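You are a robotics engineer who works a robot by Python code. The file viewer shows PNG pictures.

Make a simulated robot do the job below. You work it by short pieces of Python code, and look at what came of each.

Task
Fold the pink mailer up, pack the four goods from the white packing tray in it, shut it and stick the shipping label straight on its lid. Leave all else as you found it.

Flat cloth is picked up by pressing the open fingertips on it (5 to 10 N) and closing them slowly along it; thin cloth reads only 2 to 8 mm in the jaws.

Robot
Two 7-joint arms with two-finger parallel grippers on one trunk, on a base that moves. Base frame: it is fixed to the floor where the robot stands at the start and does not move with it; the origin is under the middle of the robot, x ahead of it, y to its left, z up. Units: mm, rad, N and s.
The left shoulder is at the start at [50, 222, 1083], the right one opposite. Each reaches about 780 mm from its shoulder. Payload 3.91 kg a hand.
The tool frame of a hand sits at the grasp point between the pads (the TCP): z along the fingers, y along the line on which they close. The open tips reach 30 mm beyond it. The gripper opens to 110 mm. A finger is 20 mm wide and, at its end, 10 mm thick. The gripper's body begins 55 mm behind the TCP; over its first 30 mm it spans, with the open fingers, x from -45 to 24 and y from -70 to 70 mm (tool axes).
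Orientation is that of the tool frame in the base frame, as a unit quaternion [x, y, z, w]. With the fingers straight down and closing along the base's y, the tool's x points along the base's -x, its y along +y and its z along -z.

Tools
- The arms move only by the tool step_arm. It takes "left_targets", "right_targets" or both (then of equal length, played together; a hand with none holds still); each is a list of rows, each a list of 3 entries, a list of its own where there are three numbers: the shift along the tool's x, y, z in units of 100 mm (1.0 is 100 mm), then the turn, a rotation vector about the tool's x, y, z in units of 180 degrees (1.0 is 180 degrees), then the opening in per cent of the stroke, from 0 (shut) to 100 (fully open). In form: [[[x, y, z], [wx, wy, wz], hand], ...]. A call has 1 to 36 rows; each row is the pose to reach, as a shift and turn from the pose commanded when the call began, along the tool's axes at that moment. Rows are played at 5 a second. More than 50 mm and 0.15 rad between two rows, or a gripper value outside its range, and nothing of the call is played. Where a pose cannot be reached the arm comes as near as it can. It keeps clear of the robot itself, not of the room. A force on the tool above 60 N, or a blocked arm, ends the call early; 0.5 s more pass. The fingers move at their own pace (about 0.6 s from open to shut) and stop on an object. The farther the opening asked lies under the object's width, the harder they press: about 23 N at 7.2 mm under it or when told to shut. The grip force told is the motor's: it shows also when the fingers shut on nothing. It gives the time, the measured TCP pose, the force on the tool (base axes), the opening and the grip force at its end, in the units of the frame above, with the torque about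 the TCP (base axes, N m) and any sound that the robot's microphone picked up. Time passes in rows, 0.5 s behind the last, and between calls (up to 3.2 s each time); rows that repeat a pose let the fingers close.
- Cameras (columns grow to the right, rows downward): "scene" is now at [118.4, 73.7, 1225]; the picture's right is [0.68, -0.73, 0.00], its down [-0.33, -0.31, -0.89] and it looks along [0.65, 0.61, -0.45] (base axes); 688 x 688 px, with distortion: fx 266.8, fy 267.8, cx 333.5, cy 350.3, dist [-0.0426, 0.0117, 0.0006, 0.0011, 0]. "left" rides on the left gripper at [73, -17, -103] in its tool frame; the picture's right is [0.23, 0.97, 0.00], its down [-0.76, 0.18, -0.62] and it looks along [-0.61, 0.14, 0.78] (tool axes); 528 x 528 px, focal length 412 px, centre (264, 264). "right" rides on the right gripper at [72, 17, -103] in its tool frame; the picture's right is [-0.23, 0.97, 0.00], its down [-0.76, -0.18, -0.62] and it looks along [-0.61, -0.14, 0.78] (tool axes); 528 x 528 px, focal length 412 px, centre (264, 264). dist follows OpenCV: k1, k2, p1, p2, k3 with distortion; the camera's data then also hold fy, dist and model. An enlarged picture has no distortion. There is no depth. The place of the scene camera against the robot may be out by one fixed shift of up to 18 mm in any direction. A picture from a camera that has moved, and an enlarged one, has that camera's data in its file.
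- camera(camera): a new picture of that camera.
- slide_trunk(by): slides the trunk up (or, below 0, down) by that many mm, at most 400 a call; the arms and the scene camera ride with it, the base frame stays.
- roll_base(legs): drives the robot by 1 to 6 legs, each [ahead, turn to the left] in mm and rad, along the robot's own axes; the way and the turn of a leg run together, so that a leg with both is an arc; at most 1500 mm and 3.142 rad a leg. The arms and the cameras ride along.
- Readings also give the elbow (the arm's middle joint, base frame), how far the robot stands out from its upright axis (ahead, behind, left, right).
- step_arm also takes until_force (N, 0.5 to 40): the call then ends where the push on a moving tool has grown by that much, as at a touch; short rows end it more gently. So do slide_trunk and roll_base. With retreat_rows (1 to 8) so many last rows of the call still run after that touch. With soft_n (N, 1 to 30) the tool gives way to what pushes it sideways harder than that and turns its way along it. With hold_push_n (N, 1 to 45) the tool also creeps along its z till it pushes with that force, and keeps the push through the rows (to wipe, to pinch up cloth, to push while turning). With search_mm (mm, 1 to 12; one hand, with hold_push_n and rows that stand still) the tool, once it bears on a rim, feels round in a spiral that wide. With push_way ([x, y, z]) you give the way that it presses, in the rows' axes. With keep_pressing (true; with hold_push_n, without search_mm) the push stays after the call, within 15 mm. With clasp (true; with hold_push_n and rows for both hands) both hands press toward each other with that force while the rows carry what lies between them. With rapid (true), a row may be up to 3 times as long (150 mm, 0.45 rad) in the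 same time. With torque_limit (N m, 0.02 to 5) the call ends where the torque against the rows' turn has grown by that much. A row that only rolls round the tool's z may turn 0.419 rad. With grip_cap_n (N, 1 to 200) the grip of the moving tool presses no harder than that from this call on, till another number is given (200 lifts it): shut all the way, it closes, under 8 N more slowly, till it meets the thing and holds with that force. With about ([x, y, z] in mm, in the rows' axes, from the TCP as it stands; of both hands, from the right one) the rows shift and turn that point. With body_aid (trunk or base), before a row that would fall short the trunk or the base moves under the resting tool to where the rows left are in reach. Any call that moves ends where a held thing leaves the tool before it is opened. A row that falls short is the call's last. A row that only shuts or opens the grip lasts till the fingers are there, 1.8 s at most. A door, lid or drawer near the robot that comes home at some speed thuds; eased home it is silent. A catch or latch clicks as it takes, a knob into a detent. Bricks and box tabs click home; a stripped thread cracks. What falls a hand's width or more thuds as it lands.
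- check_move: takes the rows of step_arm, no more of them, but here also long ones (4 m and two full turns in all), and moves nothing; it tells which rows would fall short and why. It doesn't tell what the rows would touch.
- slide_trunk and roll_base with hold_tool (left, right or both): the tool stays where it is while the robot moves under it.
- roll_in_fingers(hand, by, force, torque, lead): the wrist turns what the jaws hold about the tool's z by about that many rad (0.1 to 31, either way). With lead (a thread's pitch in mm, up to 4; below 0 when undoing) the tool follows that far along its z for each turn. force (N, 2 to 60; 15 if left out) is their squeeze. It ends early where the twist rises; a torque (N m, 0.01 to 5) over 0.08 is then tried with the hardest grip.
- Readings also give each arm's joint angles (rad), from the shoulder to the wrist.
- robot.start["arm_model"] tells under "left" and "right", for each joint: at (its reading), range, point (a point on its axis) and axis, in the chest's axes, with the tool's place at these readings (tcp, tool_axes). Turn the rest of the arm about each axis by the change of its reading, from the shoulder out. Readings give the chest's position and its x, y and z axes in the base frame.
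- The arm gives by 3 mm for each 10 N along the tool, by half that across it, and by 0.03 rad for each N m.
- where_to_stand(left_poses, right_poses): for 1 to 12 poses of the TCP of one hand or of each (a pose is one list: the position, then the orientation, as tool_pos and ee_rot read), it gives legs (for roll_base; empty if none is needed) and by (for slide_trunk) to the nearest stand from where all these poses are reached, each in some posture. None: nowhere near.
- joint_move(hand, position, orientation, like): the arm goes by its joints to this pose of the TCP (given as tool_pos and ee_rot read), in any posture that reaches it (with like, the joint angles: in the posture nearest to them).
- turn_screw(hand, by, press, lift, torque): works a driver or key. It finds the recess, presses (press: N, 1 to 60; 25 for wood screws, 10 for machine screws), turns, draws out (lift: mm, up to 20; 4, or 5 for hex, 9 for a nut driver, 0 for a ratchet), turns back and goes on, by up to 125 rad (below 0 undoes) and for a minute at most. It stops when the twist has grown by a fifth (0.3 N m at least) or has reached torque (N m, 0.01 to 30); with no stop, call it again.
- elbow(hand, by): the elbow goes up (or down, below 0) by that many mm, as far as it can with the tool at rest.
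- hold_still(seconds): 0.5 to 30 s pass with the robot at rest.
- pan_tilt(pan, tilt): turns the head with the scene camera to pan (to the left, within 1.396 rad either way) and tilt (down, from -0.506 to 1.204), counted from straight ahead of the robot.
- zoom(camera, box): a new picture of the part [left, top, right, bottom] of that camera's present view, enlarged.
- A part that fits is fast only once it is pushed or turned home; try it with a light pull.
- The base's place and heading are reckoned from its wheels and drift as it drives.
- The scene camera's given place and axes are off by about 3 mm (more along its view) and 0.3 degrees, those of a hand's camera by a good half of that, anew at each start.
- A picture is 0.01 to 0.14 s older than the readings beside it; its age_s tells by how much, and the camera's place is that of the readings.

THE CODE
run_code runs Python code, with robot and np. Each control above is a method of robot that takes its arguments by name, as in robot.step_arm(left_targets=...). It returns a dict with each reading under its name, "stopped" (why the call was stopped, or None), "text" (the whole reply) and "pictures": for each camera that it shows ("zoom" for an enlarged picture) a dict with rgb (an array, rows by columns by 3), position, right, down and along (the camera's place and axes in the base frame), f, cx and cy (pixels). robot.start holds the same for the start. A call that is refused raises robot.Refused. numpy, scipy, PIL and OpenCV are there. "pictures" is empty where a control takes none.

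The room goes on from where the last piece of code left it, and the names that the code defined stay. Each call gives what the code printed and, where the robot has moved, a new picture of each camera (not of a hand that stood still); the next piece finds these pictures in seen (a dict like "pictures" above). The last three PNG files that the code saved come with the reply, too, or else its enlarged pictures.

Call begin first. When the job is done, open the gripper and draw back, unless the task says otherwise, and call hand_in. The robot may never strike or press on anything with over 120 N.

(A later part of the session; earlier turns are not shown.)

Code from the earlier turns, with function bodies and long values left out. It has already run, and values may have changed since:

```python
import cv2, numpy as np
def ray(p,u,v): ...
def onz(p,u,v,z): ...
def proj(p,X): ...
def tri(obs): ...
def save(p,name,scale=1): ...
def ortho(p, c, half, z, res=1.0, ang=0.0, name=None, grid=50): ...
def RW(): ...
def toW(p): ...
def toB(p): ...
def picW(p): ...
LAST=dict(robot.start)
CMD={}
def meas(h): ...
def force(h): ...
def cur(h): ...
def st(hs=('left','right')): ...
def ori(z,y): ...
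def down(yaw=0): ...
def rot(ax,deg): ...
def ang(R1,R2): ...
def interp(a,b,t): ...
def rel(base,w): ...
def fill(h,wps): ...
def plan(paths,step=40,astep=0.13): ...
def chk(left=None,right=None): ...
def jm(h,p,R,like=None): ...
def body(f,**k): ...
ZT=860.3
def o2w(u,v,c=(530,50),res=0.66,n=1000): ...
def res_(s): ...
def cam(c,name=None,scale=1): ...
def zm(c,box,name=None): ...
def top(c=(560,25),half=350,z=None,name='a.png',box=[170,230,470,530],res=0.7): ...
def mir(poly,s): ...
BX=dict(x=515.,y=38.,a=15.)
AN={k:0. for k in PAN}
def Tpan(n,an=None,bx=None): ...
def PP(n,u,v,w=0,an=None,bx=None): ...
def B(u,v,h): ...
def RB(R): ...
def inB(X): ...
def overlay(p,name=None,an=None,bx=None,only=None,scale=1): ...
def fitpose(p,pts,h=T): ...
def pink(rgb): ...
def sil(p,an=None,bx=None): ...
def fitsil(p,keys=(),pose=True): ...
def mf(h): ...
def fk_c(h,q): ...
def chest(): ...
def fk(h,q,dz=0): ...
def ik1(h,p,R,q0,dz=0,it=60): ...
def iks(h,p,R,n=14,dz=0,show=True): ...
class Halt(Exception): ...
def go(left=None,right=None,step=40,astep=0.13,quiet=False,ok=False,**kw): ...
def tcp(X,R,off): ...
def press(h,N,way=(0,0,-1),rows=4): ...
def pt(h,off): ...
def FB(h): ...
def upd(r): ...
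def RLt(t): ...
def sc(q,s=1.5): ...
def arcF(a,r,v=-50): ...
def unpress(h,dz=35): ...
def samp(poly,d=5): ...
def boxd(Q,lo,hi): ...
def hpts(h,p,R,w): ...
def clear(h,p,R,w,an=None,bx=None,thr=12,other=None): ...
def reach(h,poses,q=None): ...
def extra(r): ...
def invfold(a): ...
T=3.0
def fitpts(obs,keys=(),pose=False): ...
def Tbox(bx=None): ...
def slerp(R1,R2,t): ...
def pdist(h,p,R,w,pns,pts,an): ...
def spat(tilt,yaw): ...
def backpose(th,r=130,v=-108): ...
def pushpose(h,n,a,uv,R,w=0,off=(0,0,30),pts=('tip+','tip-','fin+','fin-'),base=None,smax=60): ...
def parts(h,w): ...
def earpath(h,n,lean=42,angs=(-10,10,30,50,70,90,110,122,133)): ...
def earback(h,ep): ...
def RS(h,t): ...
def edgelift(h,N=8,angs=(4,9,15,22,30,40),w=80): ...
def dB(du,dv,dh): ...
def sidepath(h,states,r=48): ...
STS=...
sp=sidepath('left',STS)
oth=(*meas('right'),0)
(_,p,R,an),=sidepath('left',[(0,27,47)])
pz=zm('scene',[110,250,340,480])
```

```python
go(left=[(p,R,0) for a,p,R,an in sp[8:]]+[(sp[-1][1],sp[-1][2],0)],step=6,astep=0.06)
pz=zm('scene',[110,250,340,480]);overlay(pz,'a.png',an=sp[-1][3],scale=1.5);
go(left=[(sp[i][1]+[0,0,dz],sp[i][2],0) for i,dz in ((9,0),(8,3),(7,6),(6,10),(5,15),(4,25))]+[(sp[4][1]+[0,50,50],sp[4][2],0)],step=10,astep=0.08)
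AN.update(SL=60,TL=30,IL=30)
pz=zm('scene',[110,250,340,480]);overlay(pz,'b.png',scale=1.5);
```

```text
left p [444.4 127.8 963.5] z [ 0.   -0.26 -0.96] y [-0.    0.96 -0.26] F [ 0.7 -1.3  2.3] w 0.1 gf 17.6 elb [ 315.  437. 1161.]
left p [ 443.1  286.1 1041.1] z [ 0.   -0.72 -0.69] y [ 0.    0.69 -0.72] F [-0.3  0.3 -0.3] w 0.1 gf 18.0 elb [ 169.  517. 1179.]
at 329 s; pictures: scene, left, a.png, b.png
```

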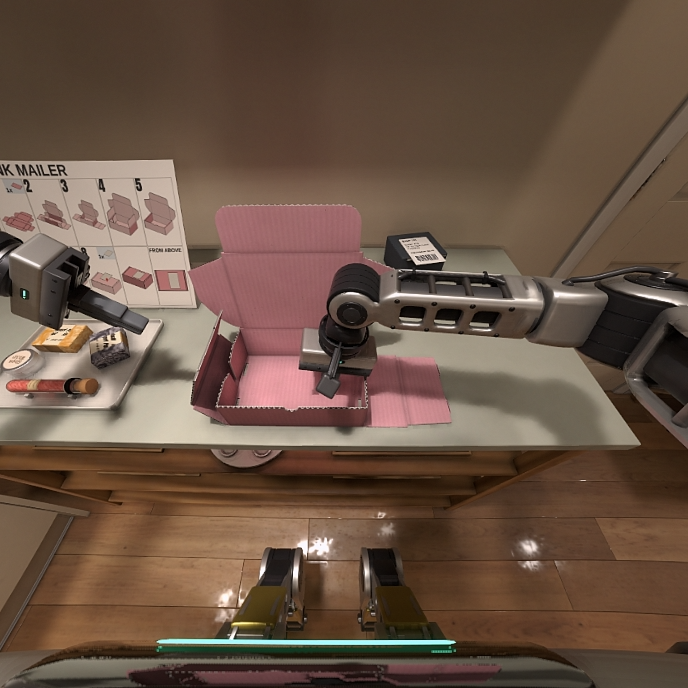

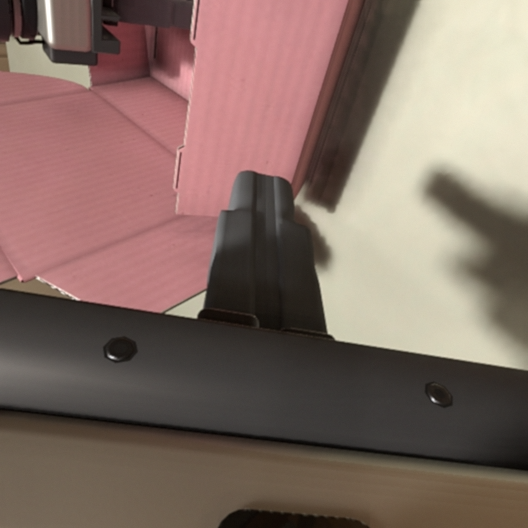

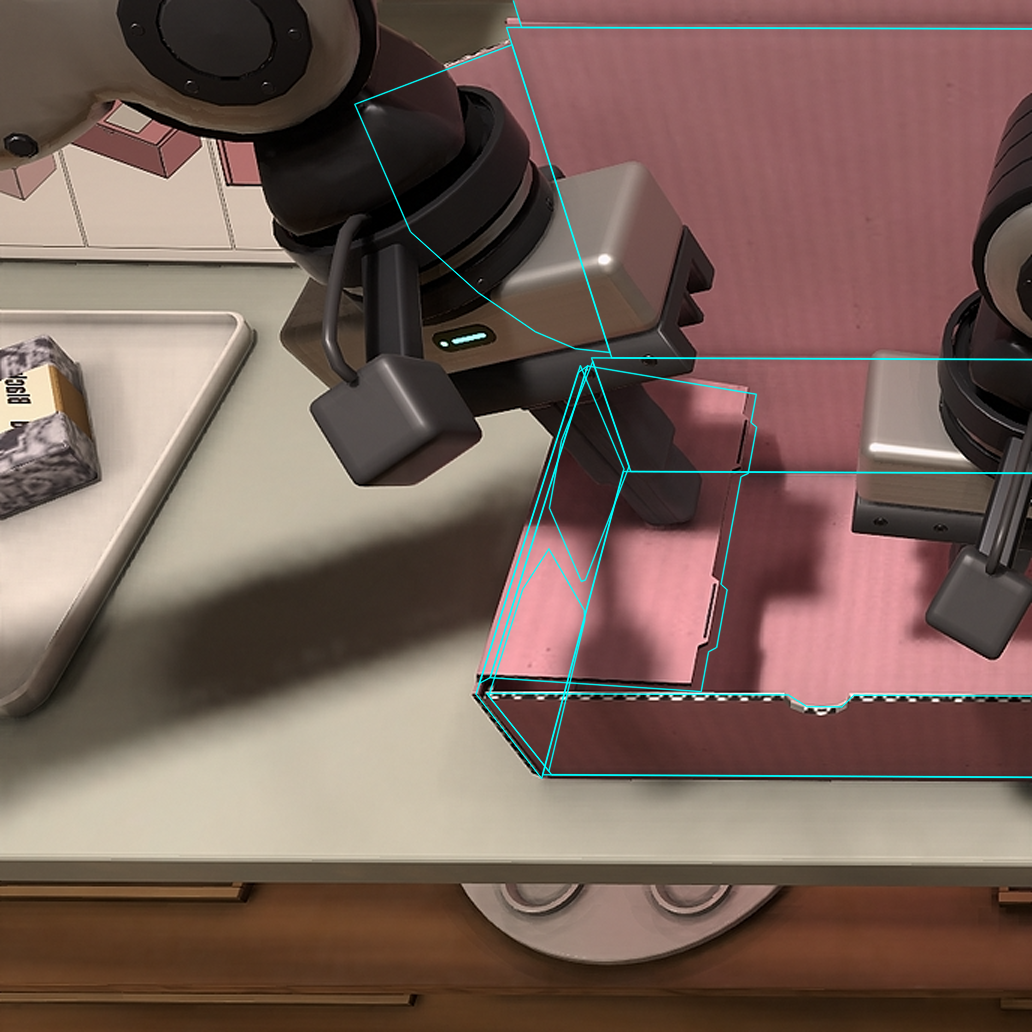

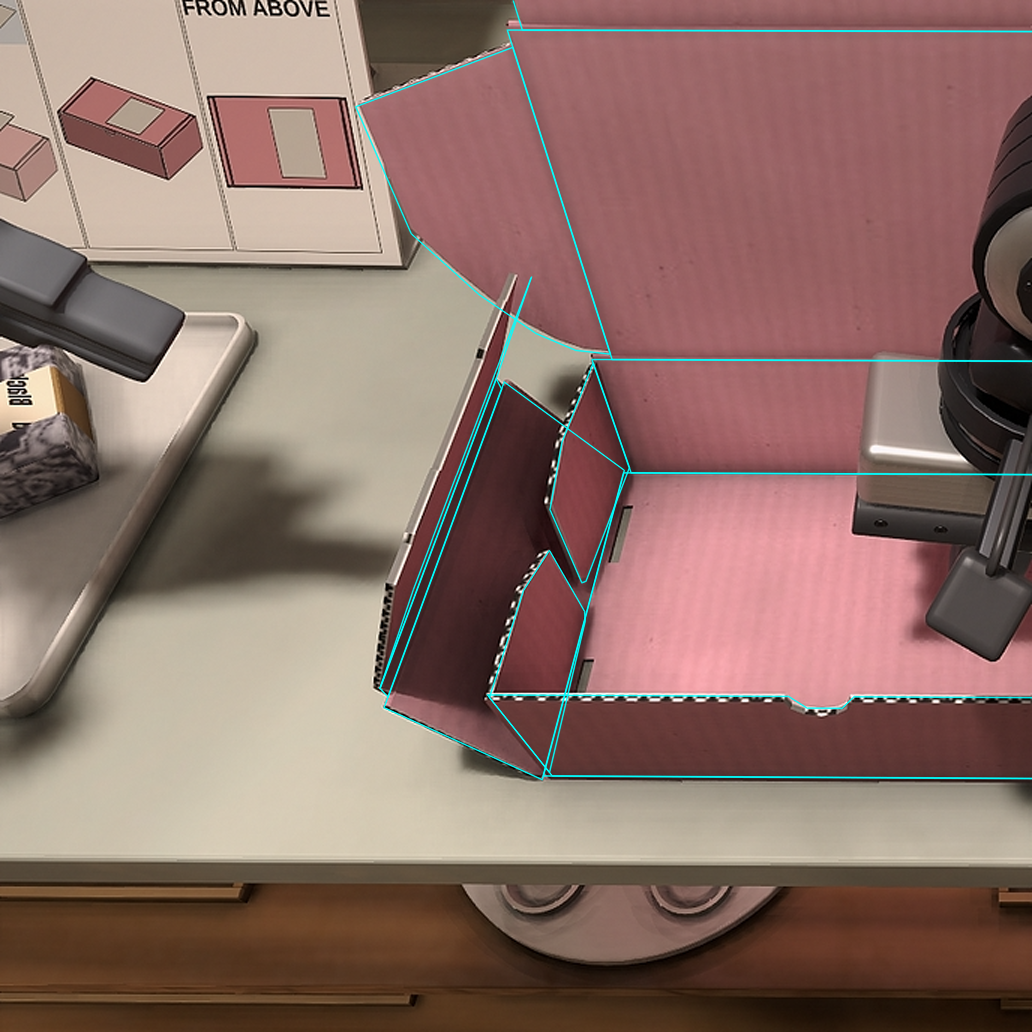

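```python
def strad(h,O,N):
    sg=1 if h=='left' else -1;O=np.array(O,float);N=np.array(N,float);d=O-N;w=np.linalg.norm(d);t=np.degrees(np.arctan2(-d[1],d[0]));R=RS(h,t);m=(O+N)/2
    return tcp(B(0,sg*m[0],m[1]),R,(0,0,30)),R,min(w,110)
def rollpath(h,vo=119.5,r=50):
    sg=1 if h=='left' else -1;s='L' if sg==1 else 'R';out=[]
    def st_(S,tt): an=dict(AN);an['S'+s]=S;an['T'+s]=tt/2;an['I'+s]=tt/2;return an
    d=110*np.array([-np.cos(np.radians(52)),np.sin(np.radians(52))])
    for S,O in ((60,(185,75)),(60,(158,52)),(62,(145,50)),(75,(133,55)),(90,(vo,57))): out.append((st_(S,57),*strad(h,O,np.array(O)+d)))
    out.append((st_(90,57),*strad(h,(vo,57),(70,120))))
    for tt in (60,75,90,105,120,130,140,150,158,165,172,180):
        an=st_(90,tt);X=inB(PP('I'+s,0,sg*(193+r),-T,an));N=np.array([sg*X[1],X[2]]);t=np.interp(tt,(60,90,120,150,180),(43,20,11,5,0))
        ho=min(57,N[1]-(vo-N[0])*np.tan(np.radians(t)));out.append((an,*strad(h,(vo,ho),N)))
    return out
AN.update(TL=28.5,IL=28.5)
rp=rollpath('left');oth=(*meas('right'),0)
for an,p,R,w in rp: print(an['SL'],an['TL']*2,inB(p+R[:,2]*30).round(0),round(w,1),round(np.degrees(np.arccos(-R[2,2]))),[c for c in clear('left',p,R,w,an,thr=4,other=oth)])
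```

```text
60 57.0 [ -0. 151. 118.] 110.0 52 []
60 57.0 [ -0. 124.  95.] 110.0 52 []
62 57.0 [  0. 111.  93.] 110.0 52 [(2.2, 'tip+', 'SL')]
75 57.0 [ 0. 99. 98.] 110.0 52 [(1.7, 'tip+', 'SL')]
90 57.0 [ -0.  86. 100.] 110.0 52 [(2.3, 'tip+', 'SL'), (2.3, 'tip+', 'eBL')]
90 57.0 [ 0. 95. 88.] 80.1 52 [(2.3, 'tip+', 'SL'), (2.3, 'tip+', 'eBL')]
90 60.0 [-0. 95. 82.] 69.5 46 [(1.7, 'tip-', 'IL'), (2.3, 'tip+', 'SL'), (2.3, 'tip+', 'eBL')]
90 75.0 [ 0. 92. 76.] 66.5 34 [(1.7, 'tip-', 'IL'), (2.3, 'tip+', 'SL'), (2.3, 'tip+', 'eBL')]
90 90.0 [ 0. 90. 69.] 62.9 23 [(1.7, 'tip-', 'IL'), (2.3, 'tip+', 'SL'), (2.3, 'tip+', 'eBL')]
90 105.0 [-0. 91. 59.] 59.9 16 [(1.7, 'tip-', 'IL'), (2.4, 'tip+', 'eBL'), (2.5, 'tip+', 'SL')]
90 120.0 [ 0. 93. 49.] 54.9 11 [(1.7, 'tip-', 'IL'), (2.1, 'tip+', 'eBL'), (2.3, 'tip+', 'SL')]
90 130.0 [-0. 95. 42.] 50.2 9 [(1.7, 'tip-', 'IL'), (2.2, 'tip+', 'SL'), (2.3, 'tip+', 'eBL')]
90 140.0 [-0. 97. 37.] 44.4 7 [(1.7, 'tip-', 'IL'), (2.1, 'tip+', 'eBL'), (2.3, 'tip+', 'SL')]
90 150.0 [ -0. 101.  32.] 37.5 5 [(1.7, 'tip-', 'IL'), (2.2, 'tip+', 'eBL'), (2.4, 'tip+', 'SL')]
90 158.0 [  0. 104.  28.] 31.5 4 [(1.7, 'tip-', 'IL'), (2.1, 'tip+', 'eBL'), (2.2, 'tip+', 'SL'), (3.7, 'fin+', 'eBL'), (3.8, 'fin+', 'SL')]
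90 165.0 [  0. 107.  26.] 25.8 2 [(1.7, 'tip-', 'IL'), (2.2, 'tip+', 'eBL'), (2.3, 'tip+', 'SL'), (3.3, 'fin+', 'eBL'), (3.4, 'fin+', 'SL')]
90 172.0 [ -0. 110.  25.] 19.9 1 [(1.7, 'tip-', 'IL'), (2.1, 'tip+', 'eBL'), (2.3, 'tip+', 'SL'), (2.7, 'fin+', 'eBL'), (2.9, 'fin+', 'SL'), (3.3, 'fin+', 'TL')]
90 180.0 [  0. 113.  24.] 13.0 0 [(1.7, 'fin-', 'IL'), (1.7, 'fin-', 'TL'), (1.7, 'tip-', 'IL'), (2.1, 'fin+', 'eBL'), (2.1, 'tip+', 'eBL'), (2.2, 'fin+', 'SL'), (2.2, 'fin+', 'TL'), (2.2, 'tip+', 'SL')]
at 329 s; pictures: none, as the robot has not moved
```

```python
an,p,R,w=rp[0]
go(left=[(p+[0,45,35],R,110),(p,R,110)],step=15)
go(left=[(p,R,w) for an,p,R,w in rp[1:5]],step=6)
pz=zm('scene',[110,250,340,480]);overlay(pz,'a.png',an=rp[4][0],scale=1.5);
def dense(a,b,n):
    out=[]
    for k in range(1,n+1):
        t=k/n;R=slerp(a[2],b[2],t);c=(a[1]+a[2][:,2]*30)*(1-t)+(b[1]+b[2][:,2]*30)*t;out.append((c-R[:,2]*30,R,a[3]*(1-t)+b[3]*t))
    return out
go(left=dense(rp[4],rp[5],5)+dense(rp[5],rp[6],3)+dense(rp[6],rp[7],3)+dense(rp[7],rp[8],3))
pz=zm('scene',[110,250,340,480]);overlay(pz,'b.png',an=rp[8][0],scale=1.5);
```

```text
left p [442.6 232.8 996. ] z [-0.   -0.79 -0.61] y [-0.    0.61 -0.79] F [0.8 0.5 0.3] w 109.9 gf 0.2 elb [ 192.  512. 1163.]
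left p [442.8 165.7 979. ] z [-0.01 -0.79 -0.62] y [-0.    0.62 -0.79] F [-0.2  1.8  0.7] w 109.9 gf 0.1 elb [ 224.  497. 1143.]
left p [443.8 158.6 957.2] z [-0.   -0.39 -0.92] y [-0.    0.92 -0.39] F [0.7 0.  1.9] w 63.5 gf 0.0 elb [ 280.  467. 1161.]
at 337 s; pictures: scene, left, a.png, b.png
```

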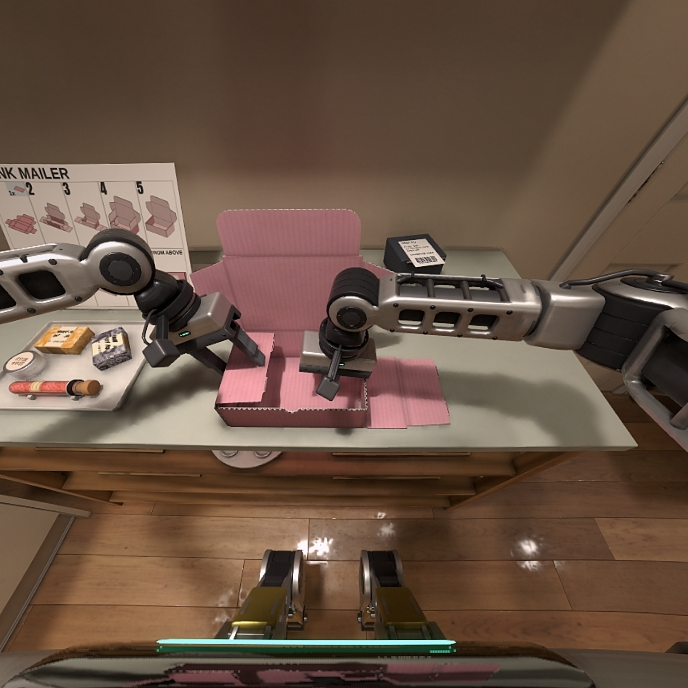

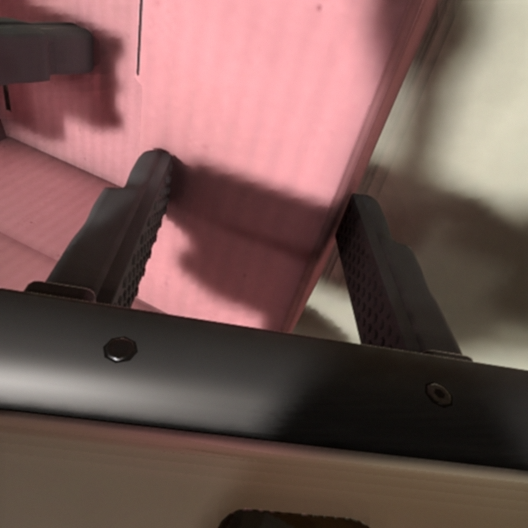

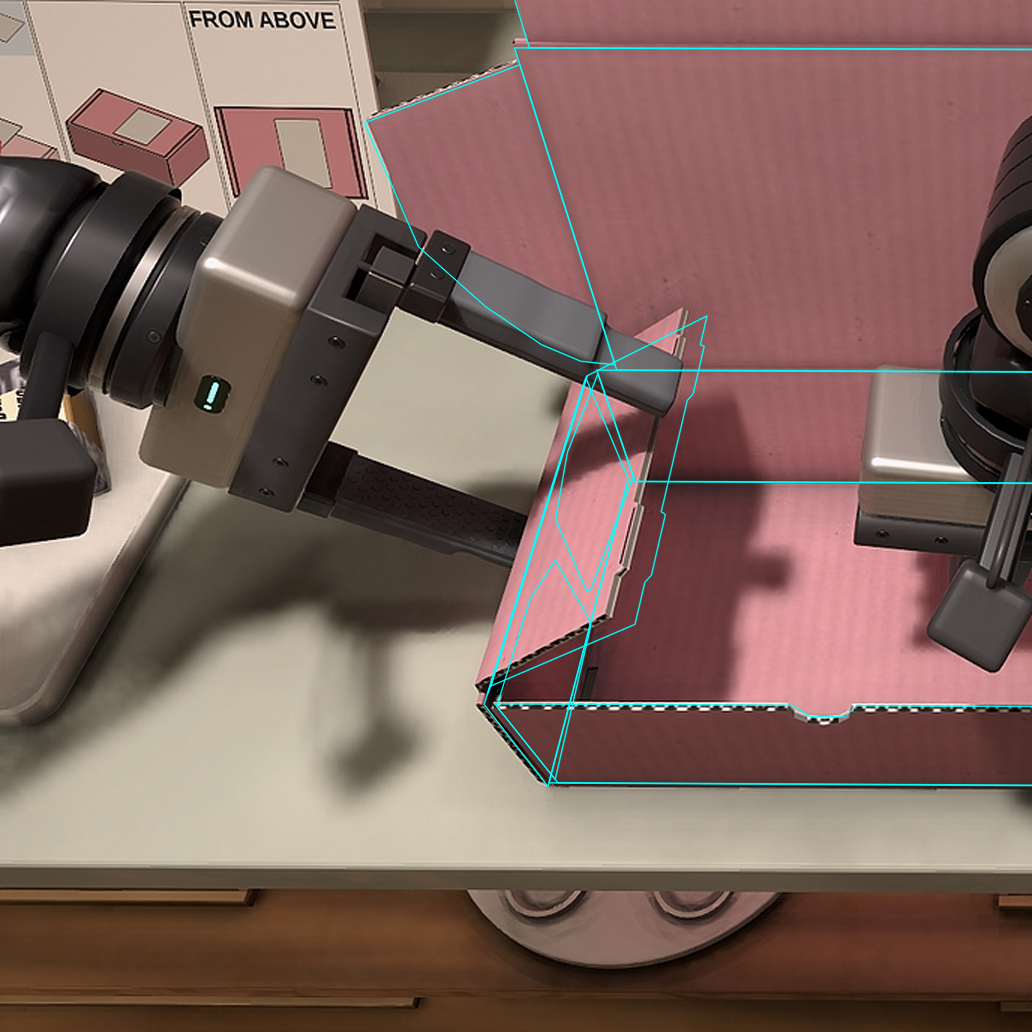

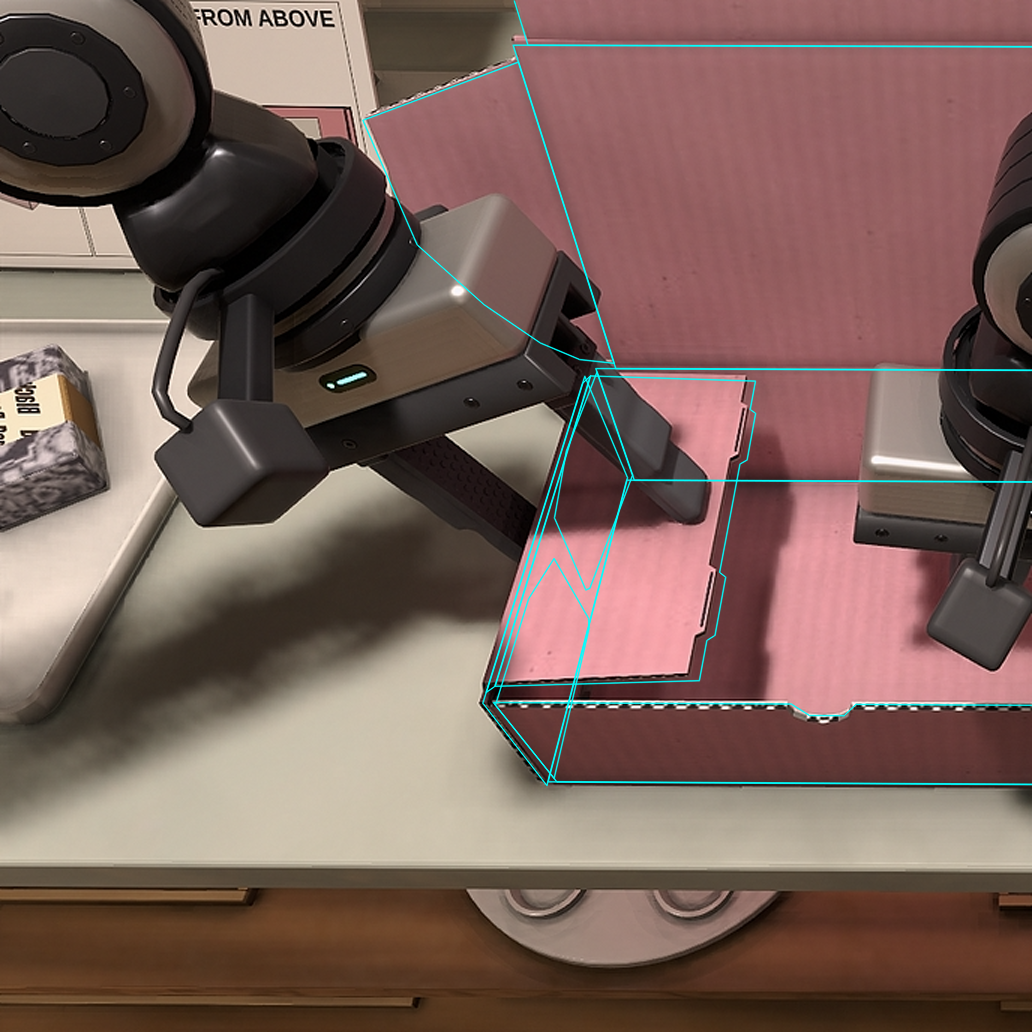

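```python
for i in (9,10,11,12,13):
    d=dense(rp[i-1],rp[i],3 if i<11 else 2)
    go(left=d+[d[-1]],quiet=True);print(rp[i][0]['TL']*2,FB('left'),LAST['left_grip_width'],round(rp[i][3],1),LAST['left_gripper_force'])
pz=zm('scene',[170,280,340,450]);overlay(pz,'a.png',an=rp[13][0],scale=1.5);
```

```text
105.0 [0.5 0.1 1.5] 60.3 59.9 0.4
120.0 [ 1.4 -0.2  2.7] 55.2 54.9 0.3
130.0 [0.2 1.1 0.4] 51.1 50.2 2.1
140.0 [0.1 0.5 2.7] 44.5 44.4 1.3
150.0 [-0.4 -1.3  1.2] 40.9 37.5 0.5
at 342 s; pictures: scene, left, a.png
```

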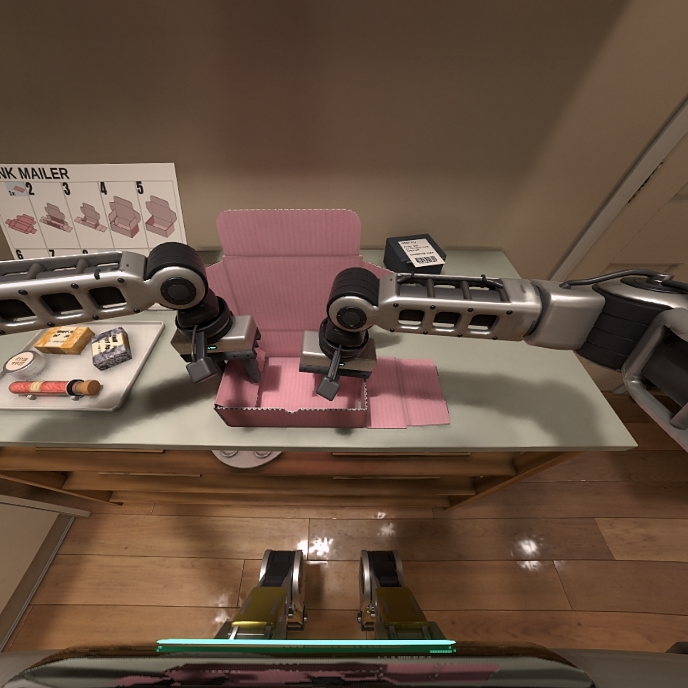

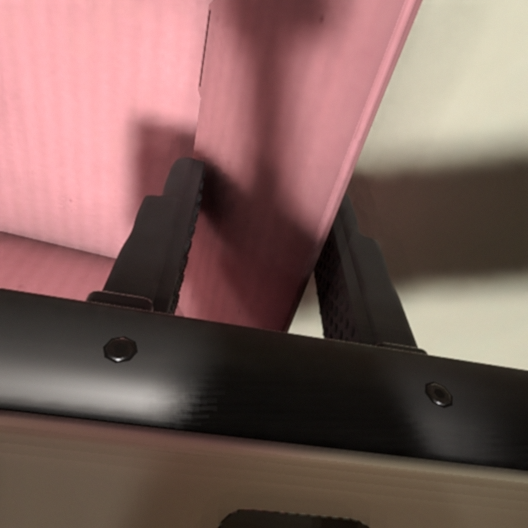

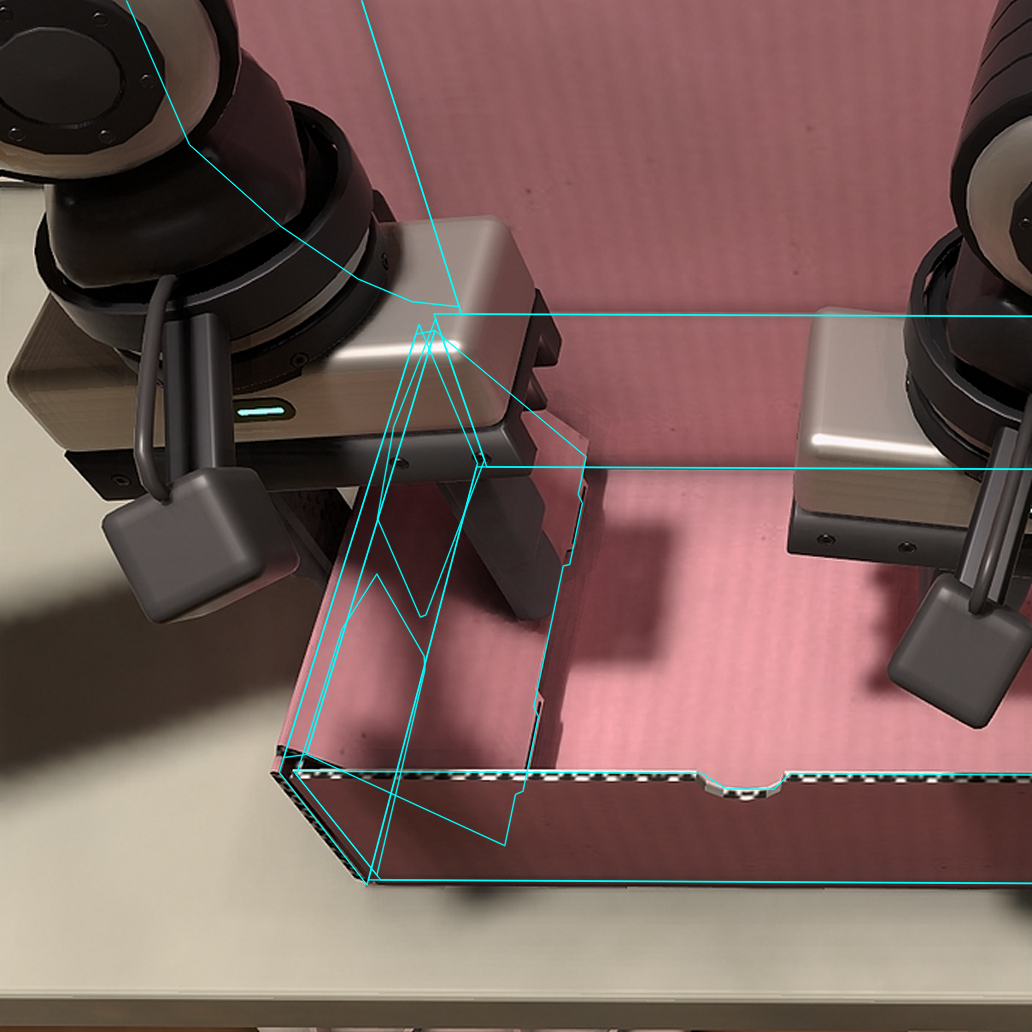

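```python
rp2=rollpath('left',vo=118.5)
for i in (14,15,16,17):
    d=[rp2[i][1:]]
    r=go(left=d*3,quiet=True);print(rp2[i][0]['TL']*2,FB('left'),LAST['left_grip_width'],round(rp2[i][3],1),LAST['left_gripper_force'])
pz=zm('scene',[170,280,340,450]);overlay(pz,'a.png',an=rp[17][0],scale=1.5);
```

```text
158.0 [-0.8  1.5  5. ] 31.1 30.5 2.4
  >> stopped in row 3 (left hand): the held thing left the tool; the commanded pose is now the measured one
left p [443.8 164.6 917.5] z [-0.   -0.05 -1.  ] y [ 0.    1.   -0.05] F [-0.6  0.2  1. ] w 25.3 gf 2.6 elb [ 321.  430. 1152.]
Traceback (most recent call last):
  File "code69", line 5, in <module>
    r=go(left=d*3,quiet=True);print(rp2[i][0]['TL']*2,FB('left'),LAST['left_grip_width'],round(rp2[i][3],1),LAST['left_gripper_force'])
  File "code21", line 19, in go
    if bad and not ok: st(hs);raise Halt(str(r['stopped']))
                              ^^^^^^^^^^^^^^^^^^^^^^^^^^^^^
Halt: stopped in row 3 (left hand): the held thing left the tool; the commanded pose is now the measured one
at 344 s; pictures: scene, left
```

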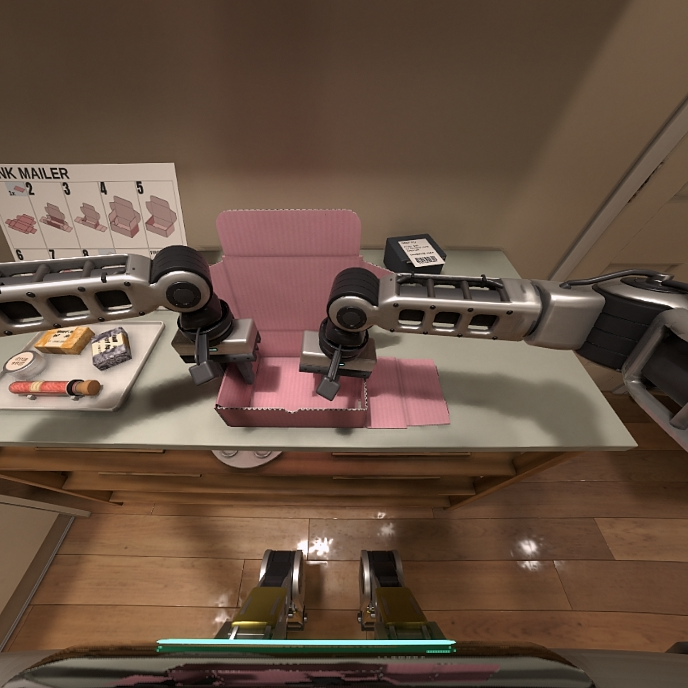

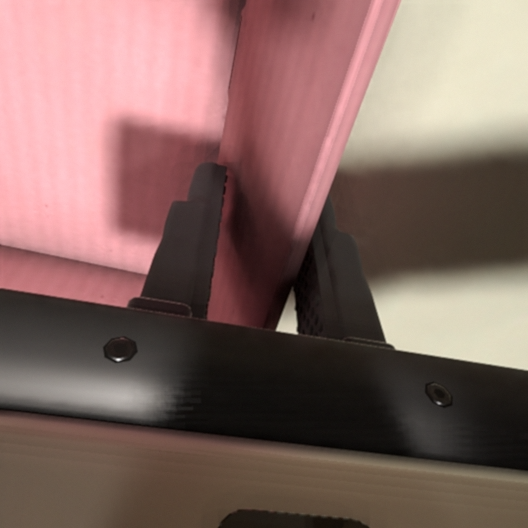

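```python
for i in (16,17):
    d=[rp2[i][1:]]
    r=go(left=d*3,quiet=True,ok=True);print(rp2[i][0]['TL']*2,FB('left'),LAST['left_grip_width'],round(rp2[i][3],1),LAST['left_gripper_force'])
pz=zm('scene',[170,280,340,450]);overlay(pz,'a.png',an=rp[17][0],scale=1.5);
```

```text
172.0 [ 3.1 -0.8  4. ] 20.2 18.9 3.7
180.0 [ 2.2 -0.4  2.8] 13.2 12.0 5.9
at 346 s; pictures: scene, left, a.png
```

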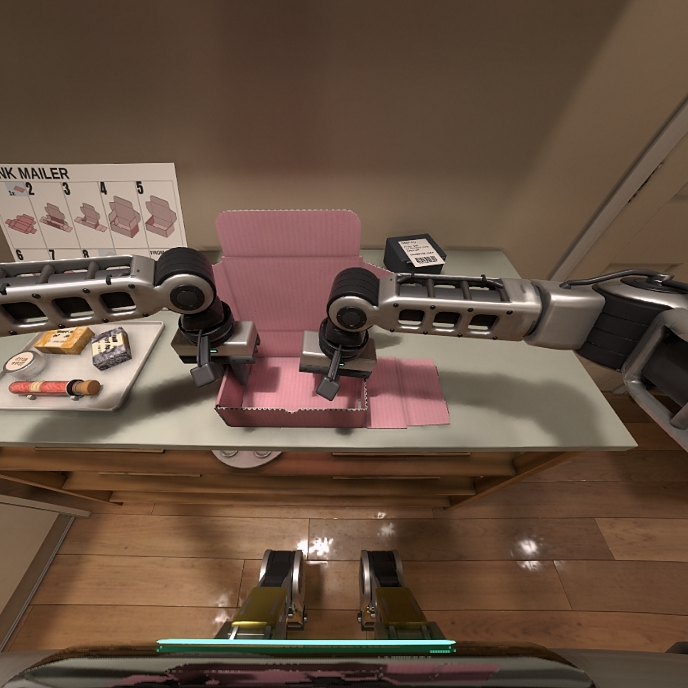

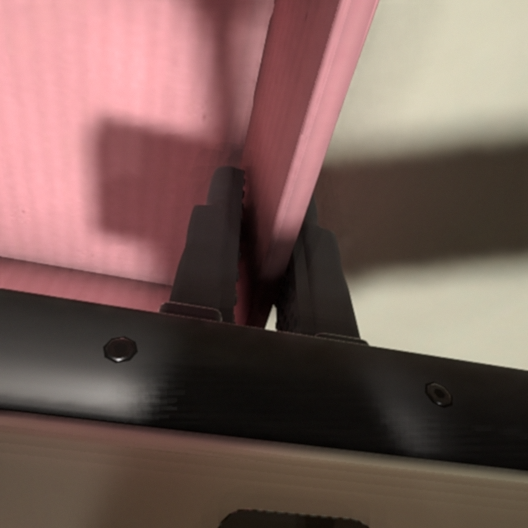

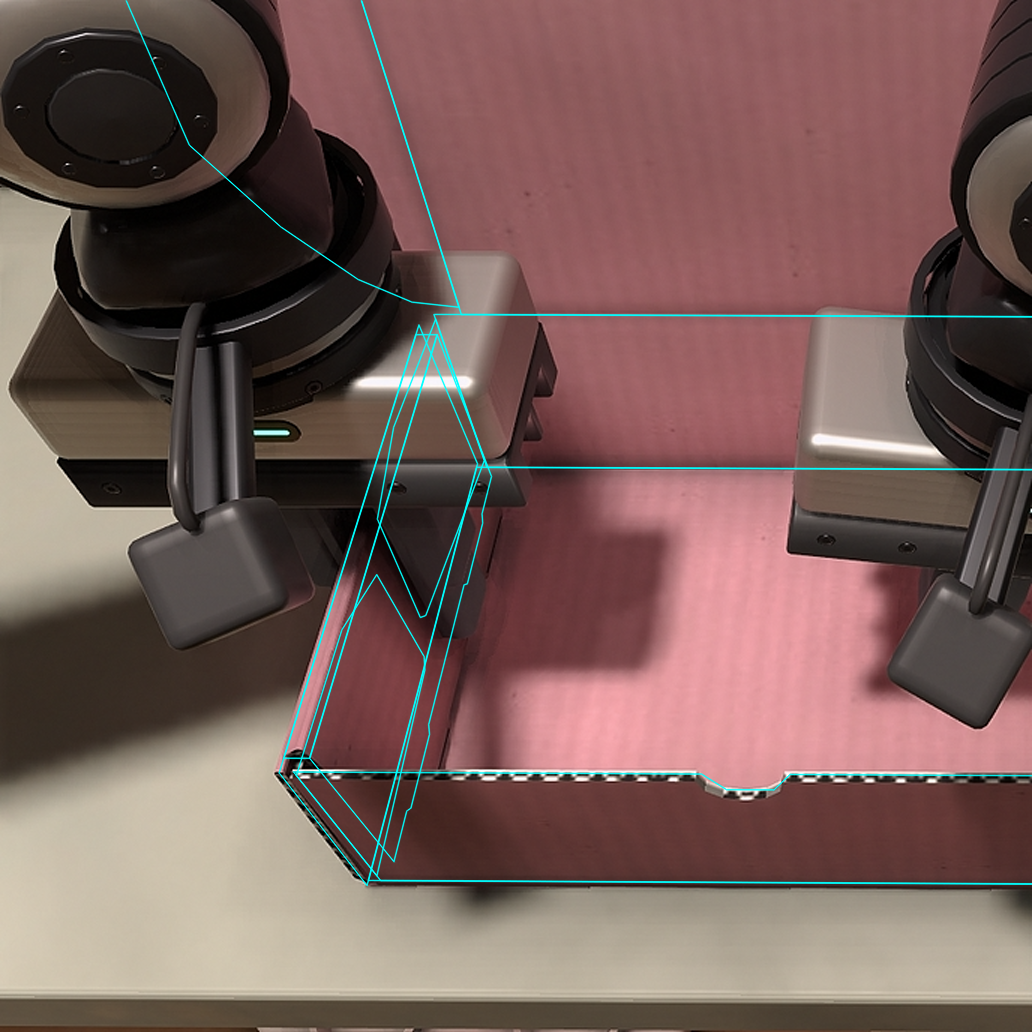

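```python
p,R,w=strad('left',(118.5,22),(108.5,22))
r=go(left=[(p,R,8.5)]*4,quiet=True,ok=True);print(FB('left'),LAST['left_grip_width'],LAST['left_gripper_force'],inB(meas('left')[0]))
pz=zm('scene',[200,340,290,430],'a.png');
```

```text
[2.2 1.4 4.5] 10.4 7.3 [  1.248 113.912  53.7  ]
at 347 s; pictures: scene, left, a.png
```

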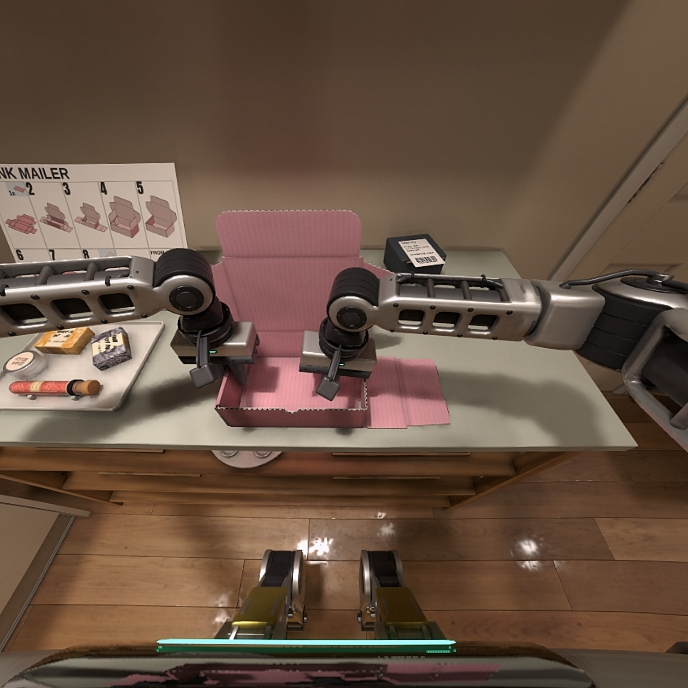

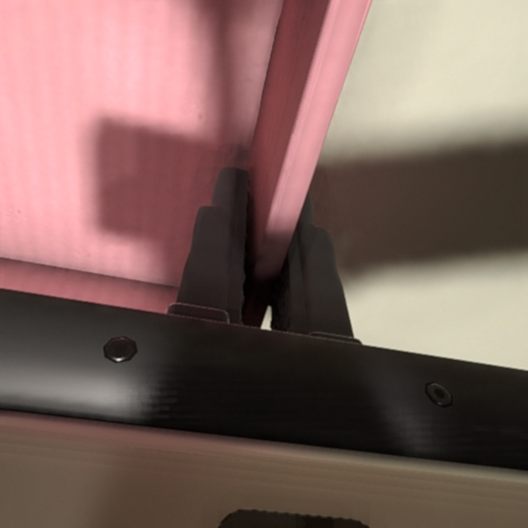

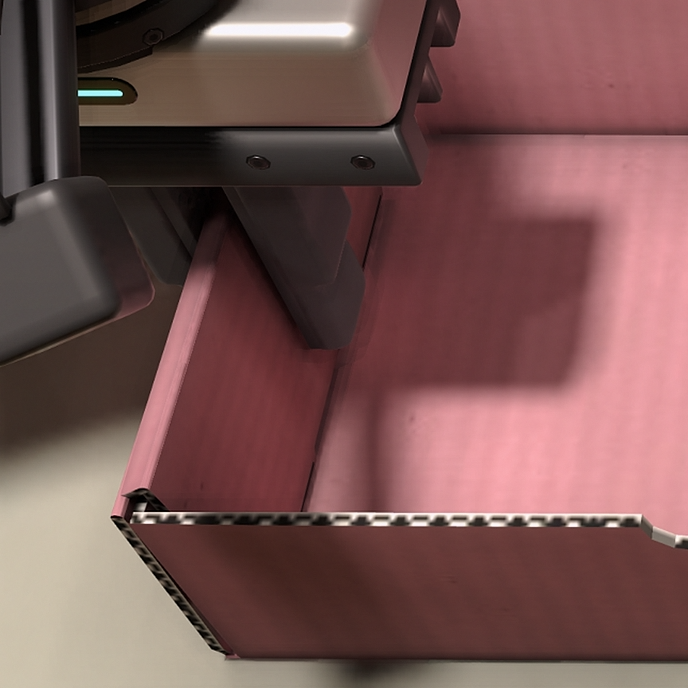

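```python
r=go(left=[(p,R,4.5)]*4,quiet=True,ok=True);print(r['text'][-400:]);print(FB('left'),LAST['left_grip_width'],LAST['left_gripper_force'],inB(meas('left')[0]))
pz=zm('scene',[200,340,290,430],'a.png');
```

```text
ght_elbow: [350.1, 242.9, 1104.4]
left joints allow a turn about the tool's z of: [4.189, -1.745]
trunk travel left (down, up): [-443.0, 40.0]
robot x, y, heading: [-71.8, 380.1, 0.452]
stands out: [431.0, 293.0, 484.0, 365.0]
chest position: [-73.5, 382.1, 1200.2]
chest axes: [[0.8986, 0.4389, 0.0019], [-0.4389, 0.8986, 0.0002], [-0.0016, -0.001, 1.0]]
head pan, tilt: [0.0, 0.901]
stops so far: 1
[1.5 2.3 5.5] 9.0 15.6 [  1.151 114.403  53.6  ]
at 348 s; pictures: scene, a.png
```

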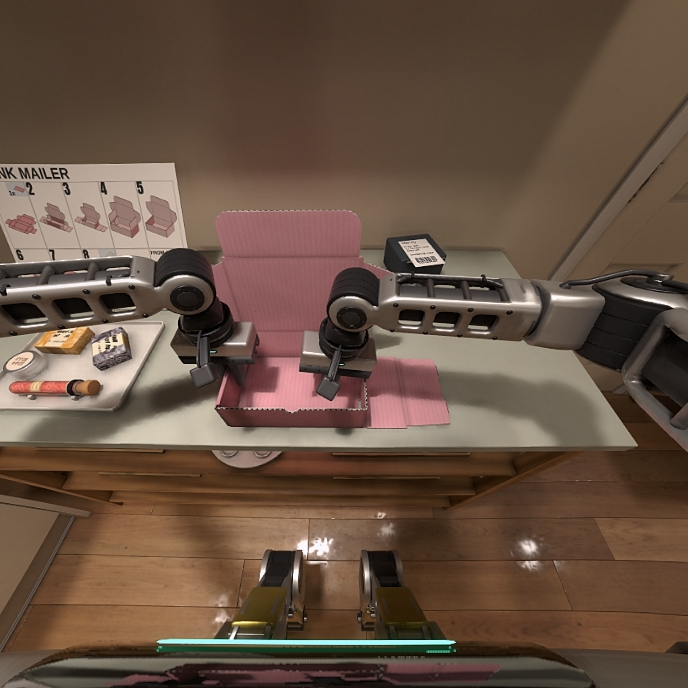

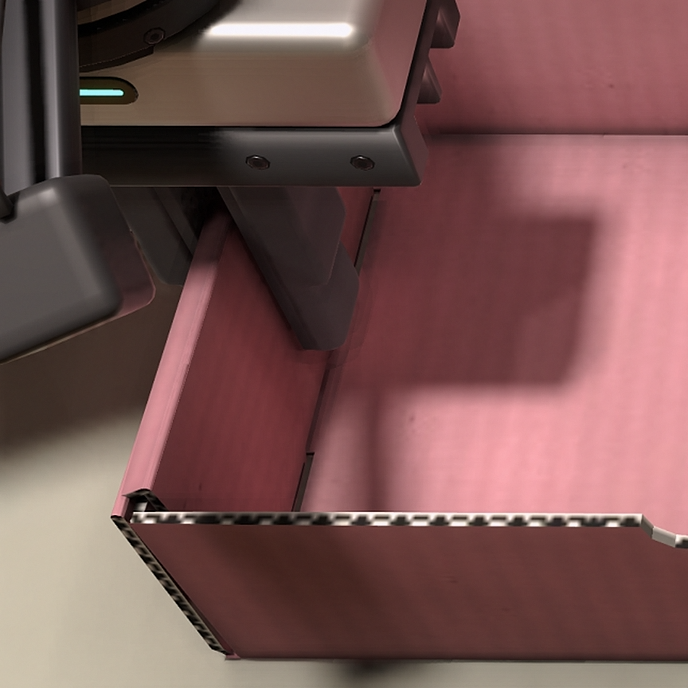

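```python
print([k for k in r.keys()])
r=go(left=[(p,R,13)]*3,quiet=True,ok=True);print(FB('left'),LAST['left_grip_width'],LAST['left_gripper_force'])
pz=zm('scene',[200,340,290,430],'a.png');
r=go(left=[(p,R,22)]*3,quiet=True,ok=True);print(FB('left'),LAST['left_grip_width'],LAST['left_gripper_force'])
pz=zm('scene',[200,340,290,430],'b.png');
```

```text
['stopped', 'text', 'time_s', 'left_tool_pos', 'left_ee_rot', 'left_contact_force', 'left_mean force', 'left_wrist_torque', 'left_grip_width', 'left_gripper_force', 'left_joint angles', 'left_elbow', 'right_tool_pos', 'right_ee_rot', 'right_contact_force', 'right_mean force', 'right_still pressing with', 'right_wrist_torque', 'right_grip_width', 'right_gripper_force', 'right_joint angles', 'right_elbow', "left joints allow a turn about the tool's z of", 'trunk travel left (down, up)', 'robot x, y, heading', 'stands out', 'chest position', 'chest axes', 'head pan, tilt', 'stops so far', 'pictures']
[ 0.3 -1.1  1. ] 13.0 1.3
[ 0.2 -1.2  0.9] 22.2 0.1
at 351 s; pictures: scene, left, a.png, b.png
```

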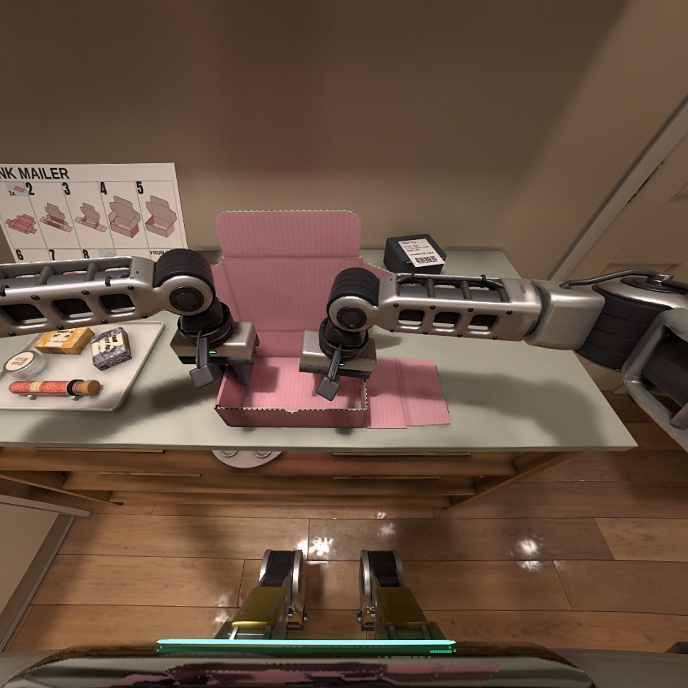

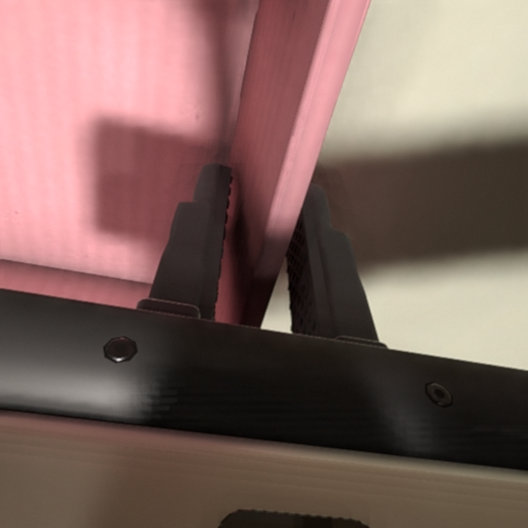

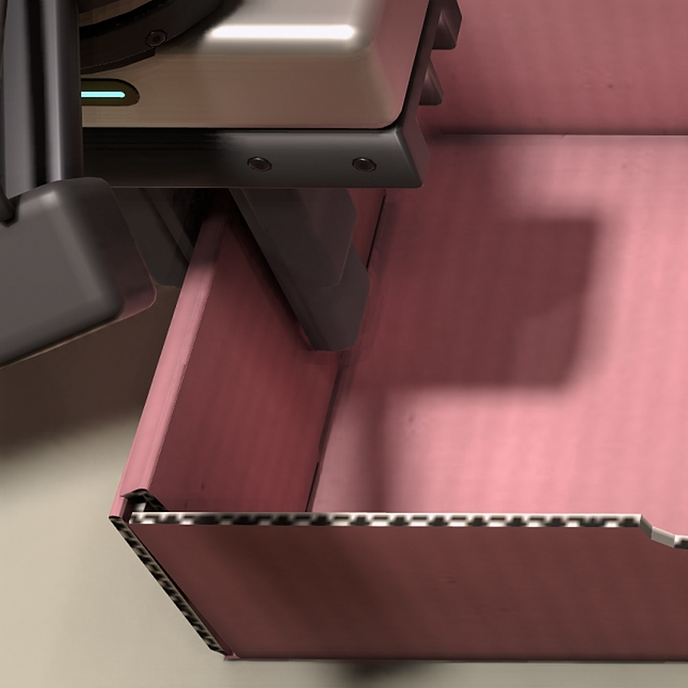

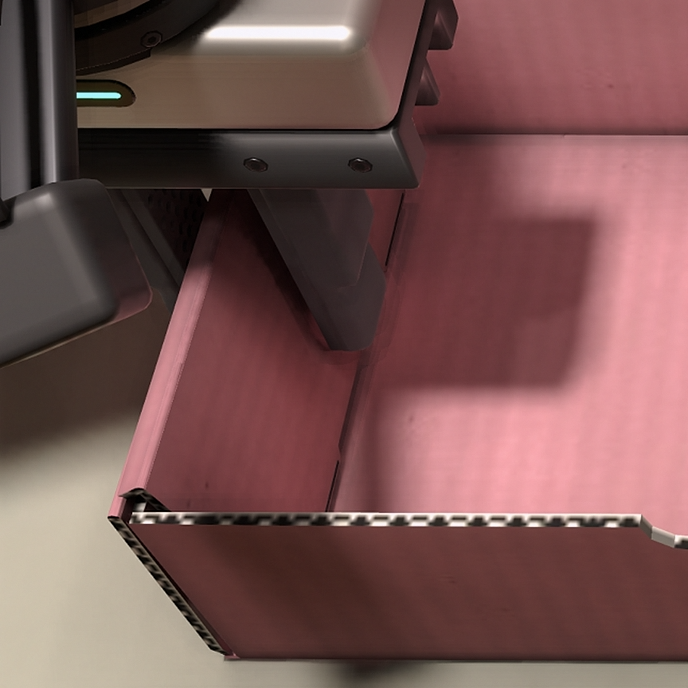

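```python
def onu(p,px,u):
    o,d=ray(p,*px);o=inB(o);d=rot('z',-BX['a'])@d;return o+d*(u-o[0])/d[0]
def onv(p,px,v):
    o,d=ray(p,*px);o=inB(o);d=rot('z',-BX['a'])@d;return o+d*(v-o[1])/d[1]
pc=zm('scene',[208,396,236,424],'a.png')
for nm,px,u in (('outer top',(109,519),-75),('strip a',(121,497),-71),('strip b',(140,488),-71),('front top',(135,513),-73),('front top o',(132,524),-76),('outer bot',(222,655),-75)): print(nm,onu(pz,px,u))
print('inner bottom',inB(onz(pz,340,470,ZT+3)),inB(onz(pz,400,205,ZT+3)))
pl=zm('left',[220,0,400,180],'b.png')
```

```text
outer top [-75.    117.563  72.169]
strip a [-71.    115.778  73.723]
strip b [-71.    110.658  77.63 ]
front top [-73.    113.446  70.791]
front top o [-76.    112.757  72.068]
outer bot [-75.    116.188   4.623]
inner bottom [-28.12  100.249   3.   ] [ 49.239 101.138   3.   ]
at 351 s; pictures: a.png, b.png
```

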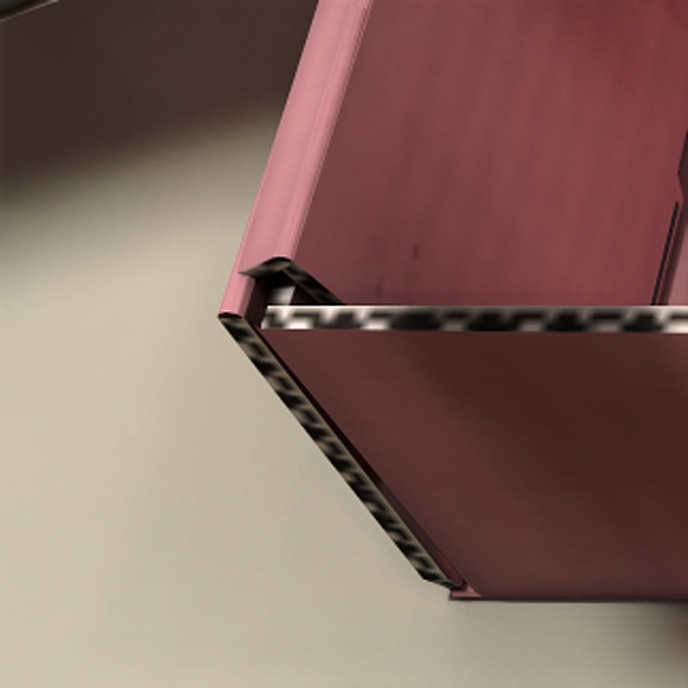

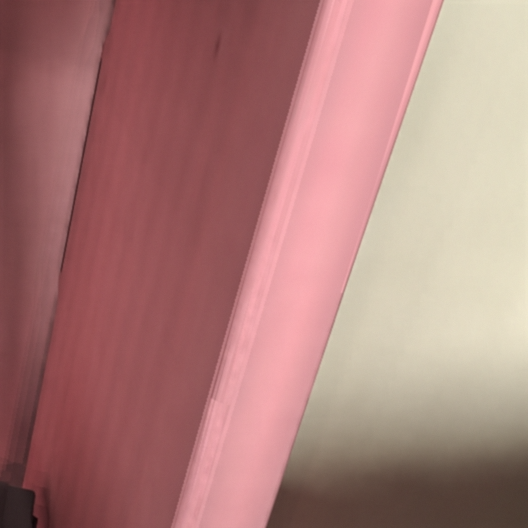

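```python
p,R,w=strad('left',(118,26),(108.5,26))
go(left=[(p,R,16),(p,R,12),(p,R,8),(p,R,0),(p,R,0)],quiet=True,ok=True);print(FB('left'),LAST['left_grip_width'],LAST['left_gripper_force'],inB(meas('left')[0]))
CMD['left']=(p,R)
for dz in (4,8,12):
    r=go(left=[(p-[0,0,dz],R,0)]*3,step=2,quiet=True,ok=True);CMD['left']=(p-[0,0,dz],R);print(dz,FB('left'),LAST['left_grip_width'],inB(meas('left')[0]))
    if r['stopped']: break
pc=zm('scene',[208,380,258,430],'a.png')
```

```text
[ 0.2  0.2 -0.1] 8.5 18.9 [ -0.825 114.909  54.6  ]
4 [-1.   4.7  5.3] 8.4 [ -0.825 114.909  54.6  ]
8 [-3.1  6.5 15.5] 8.5 [ -0.825 114.909  54.5  ]
12 [-4.1  7.5 21.2] 8.6 [ -1.686 115.656  54.4  ]
at 355 s; pictures: scene, left, a.png
```

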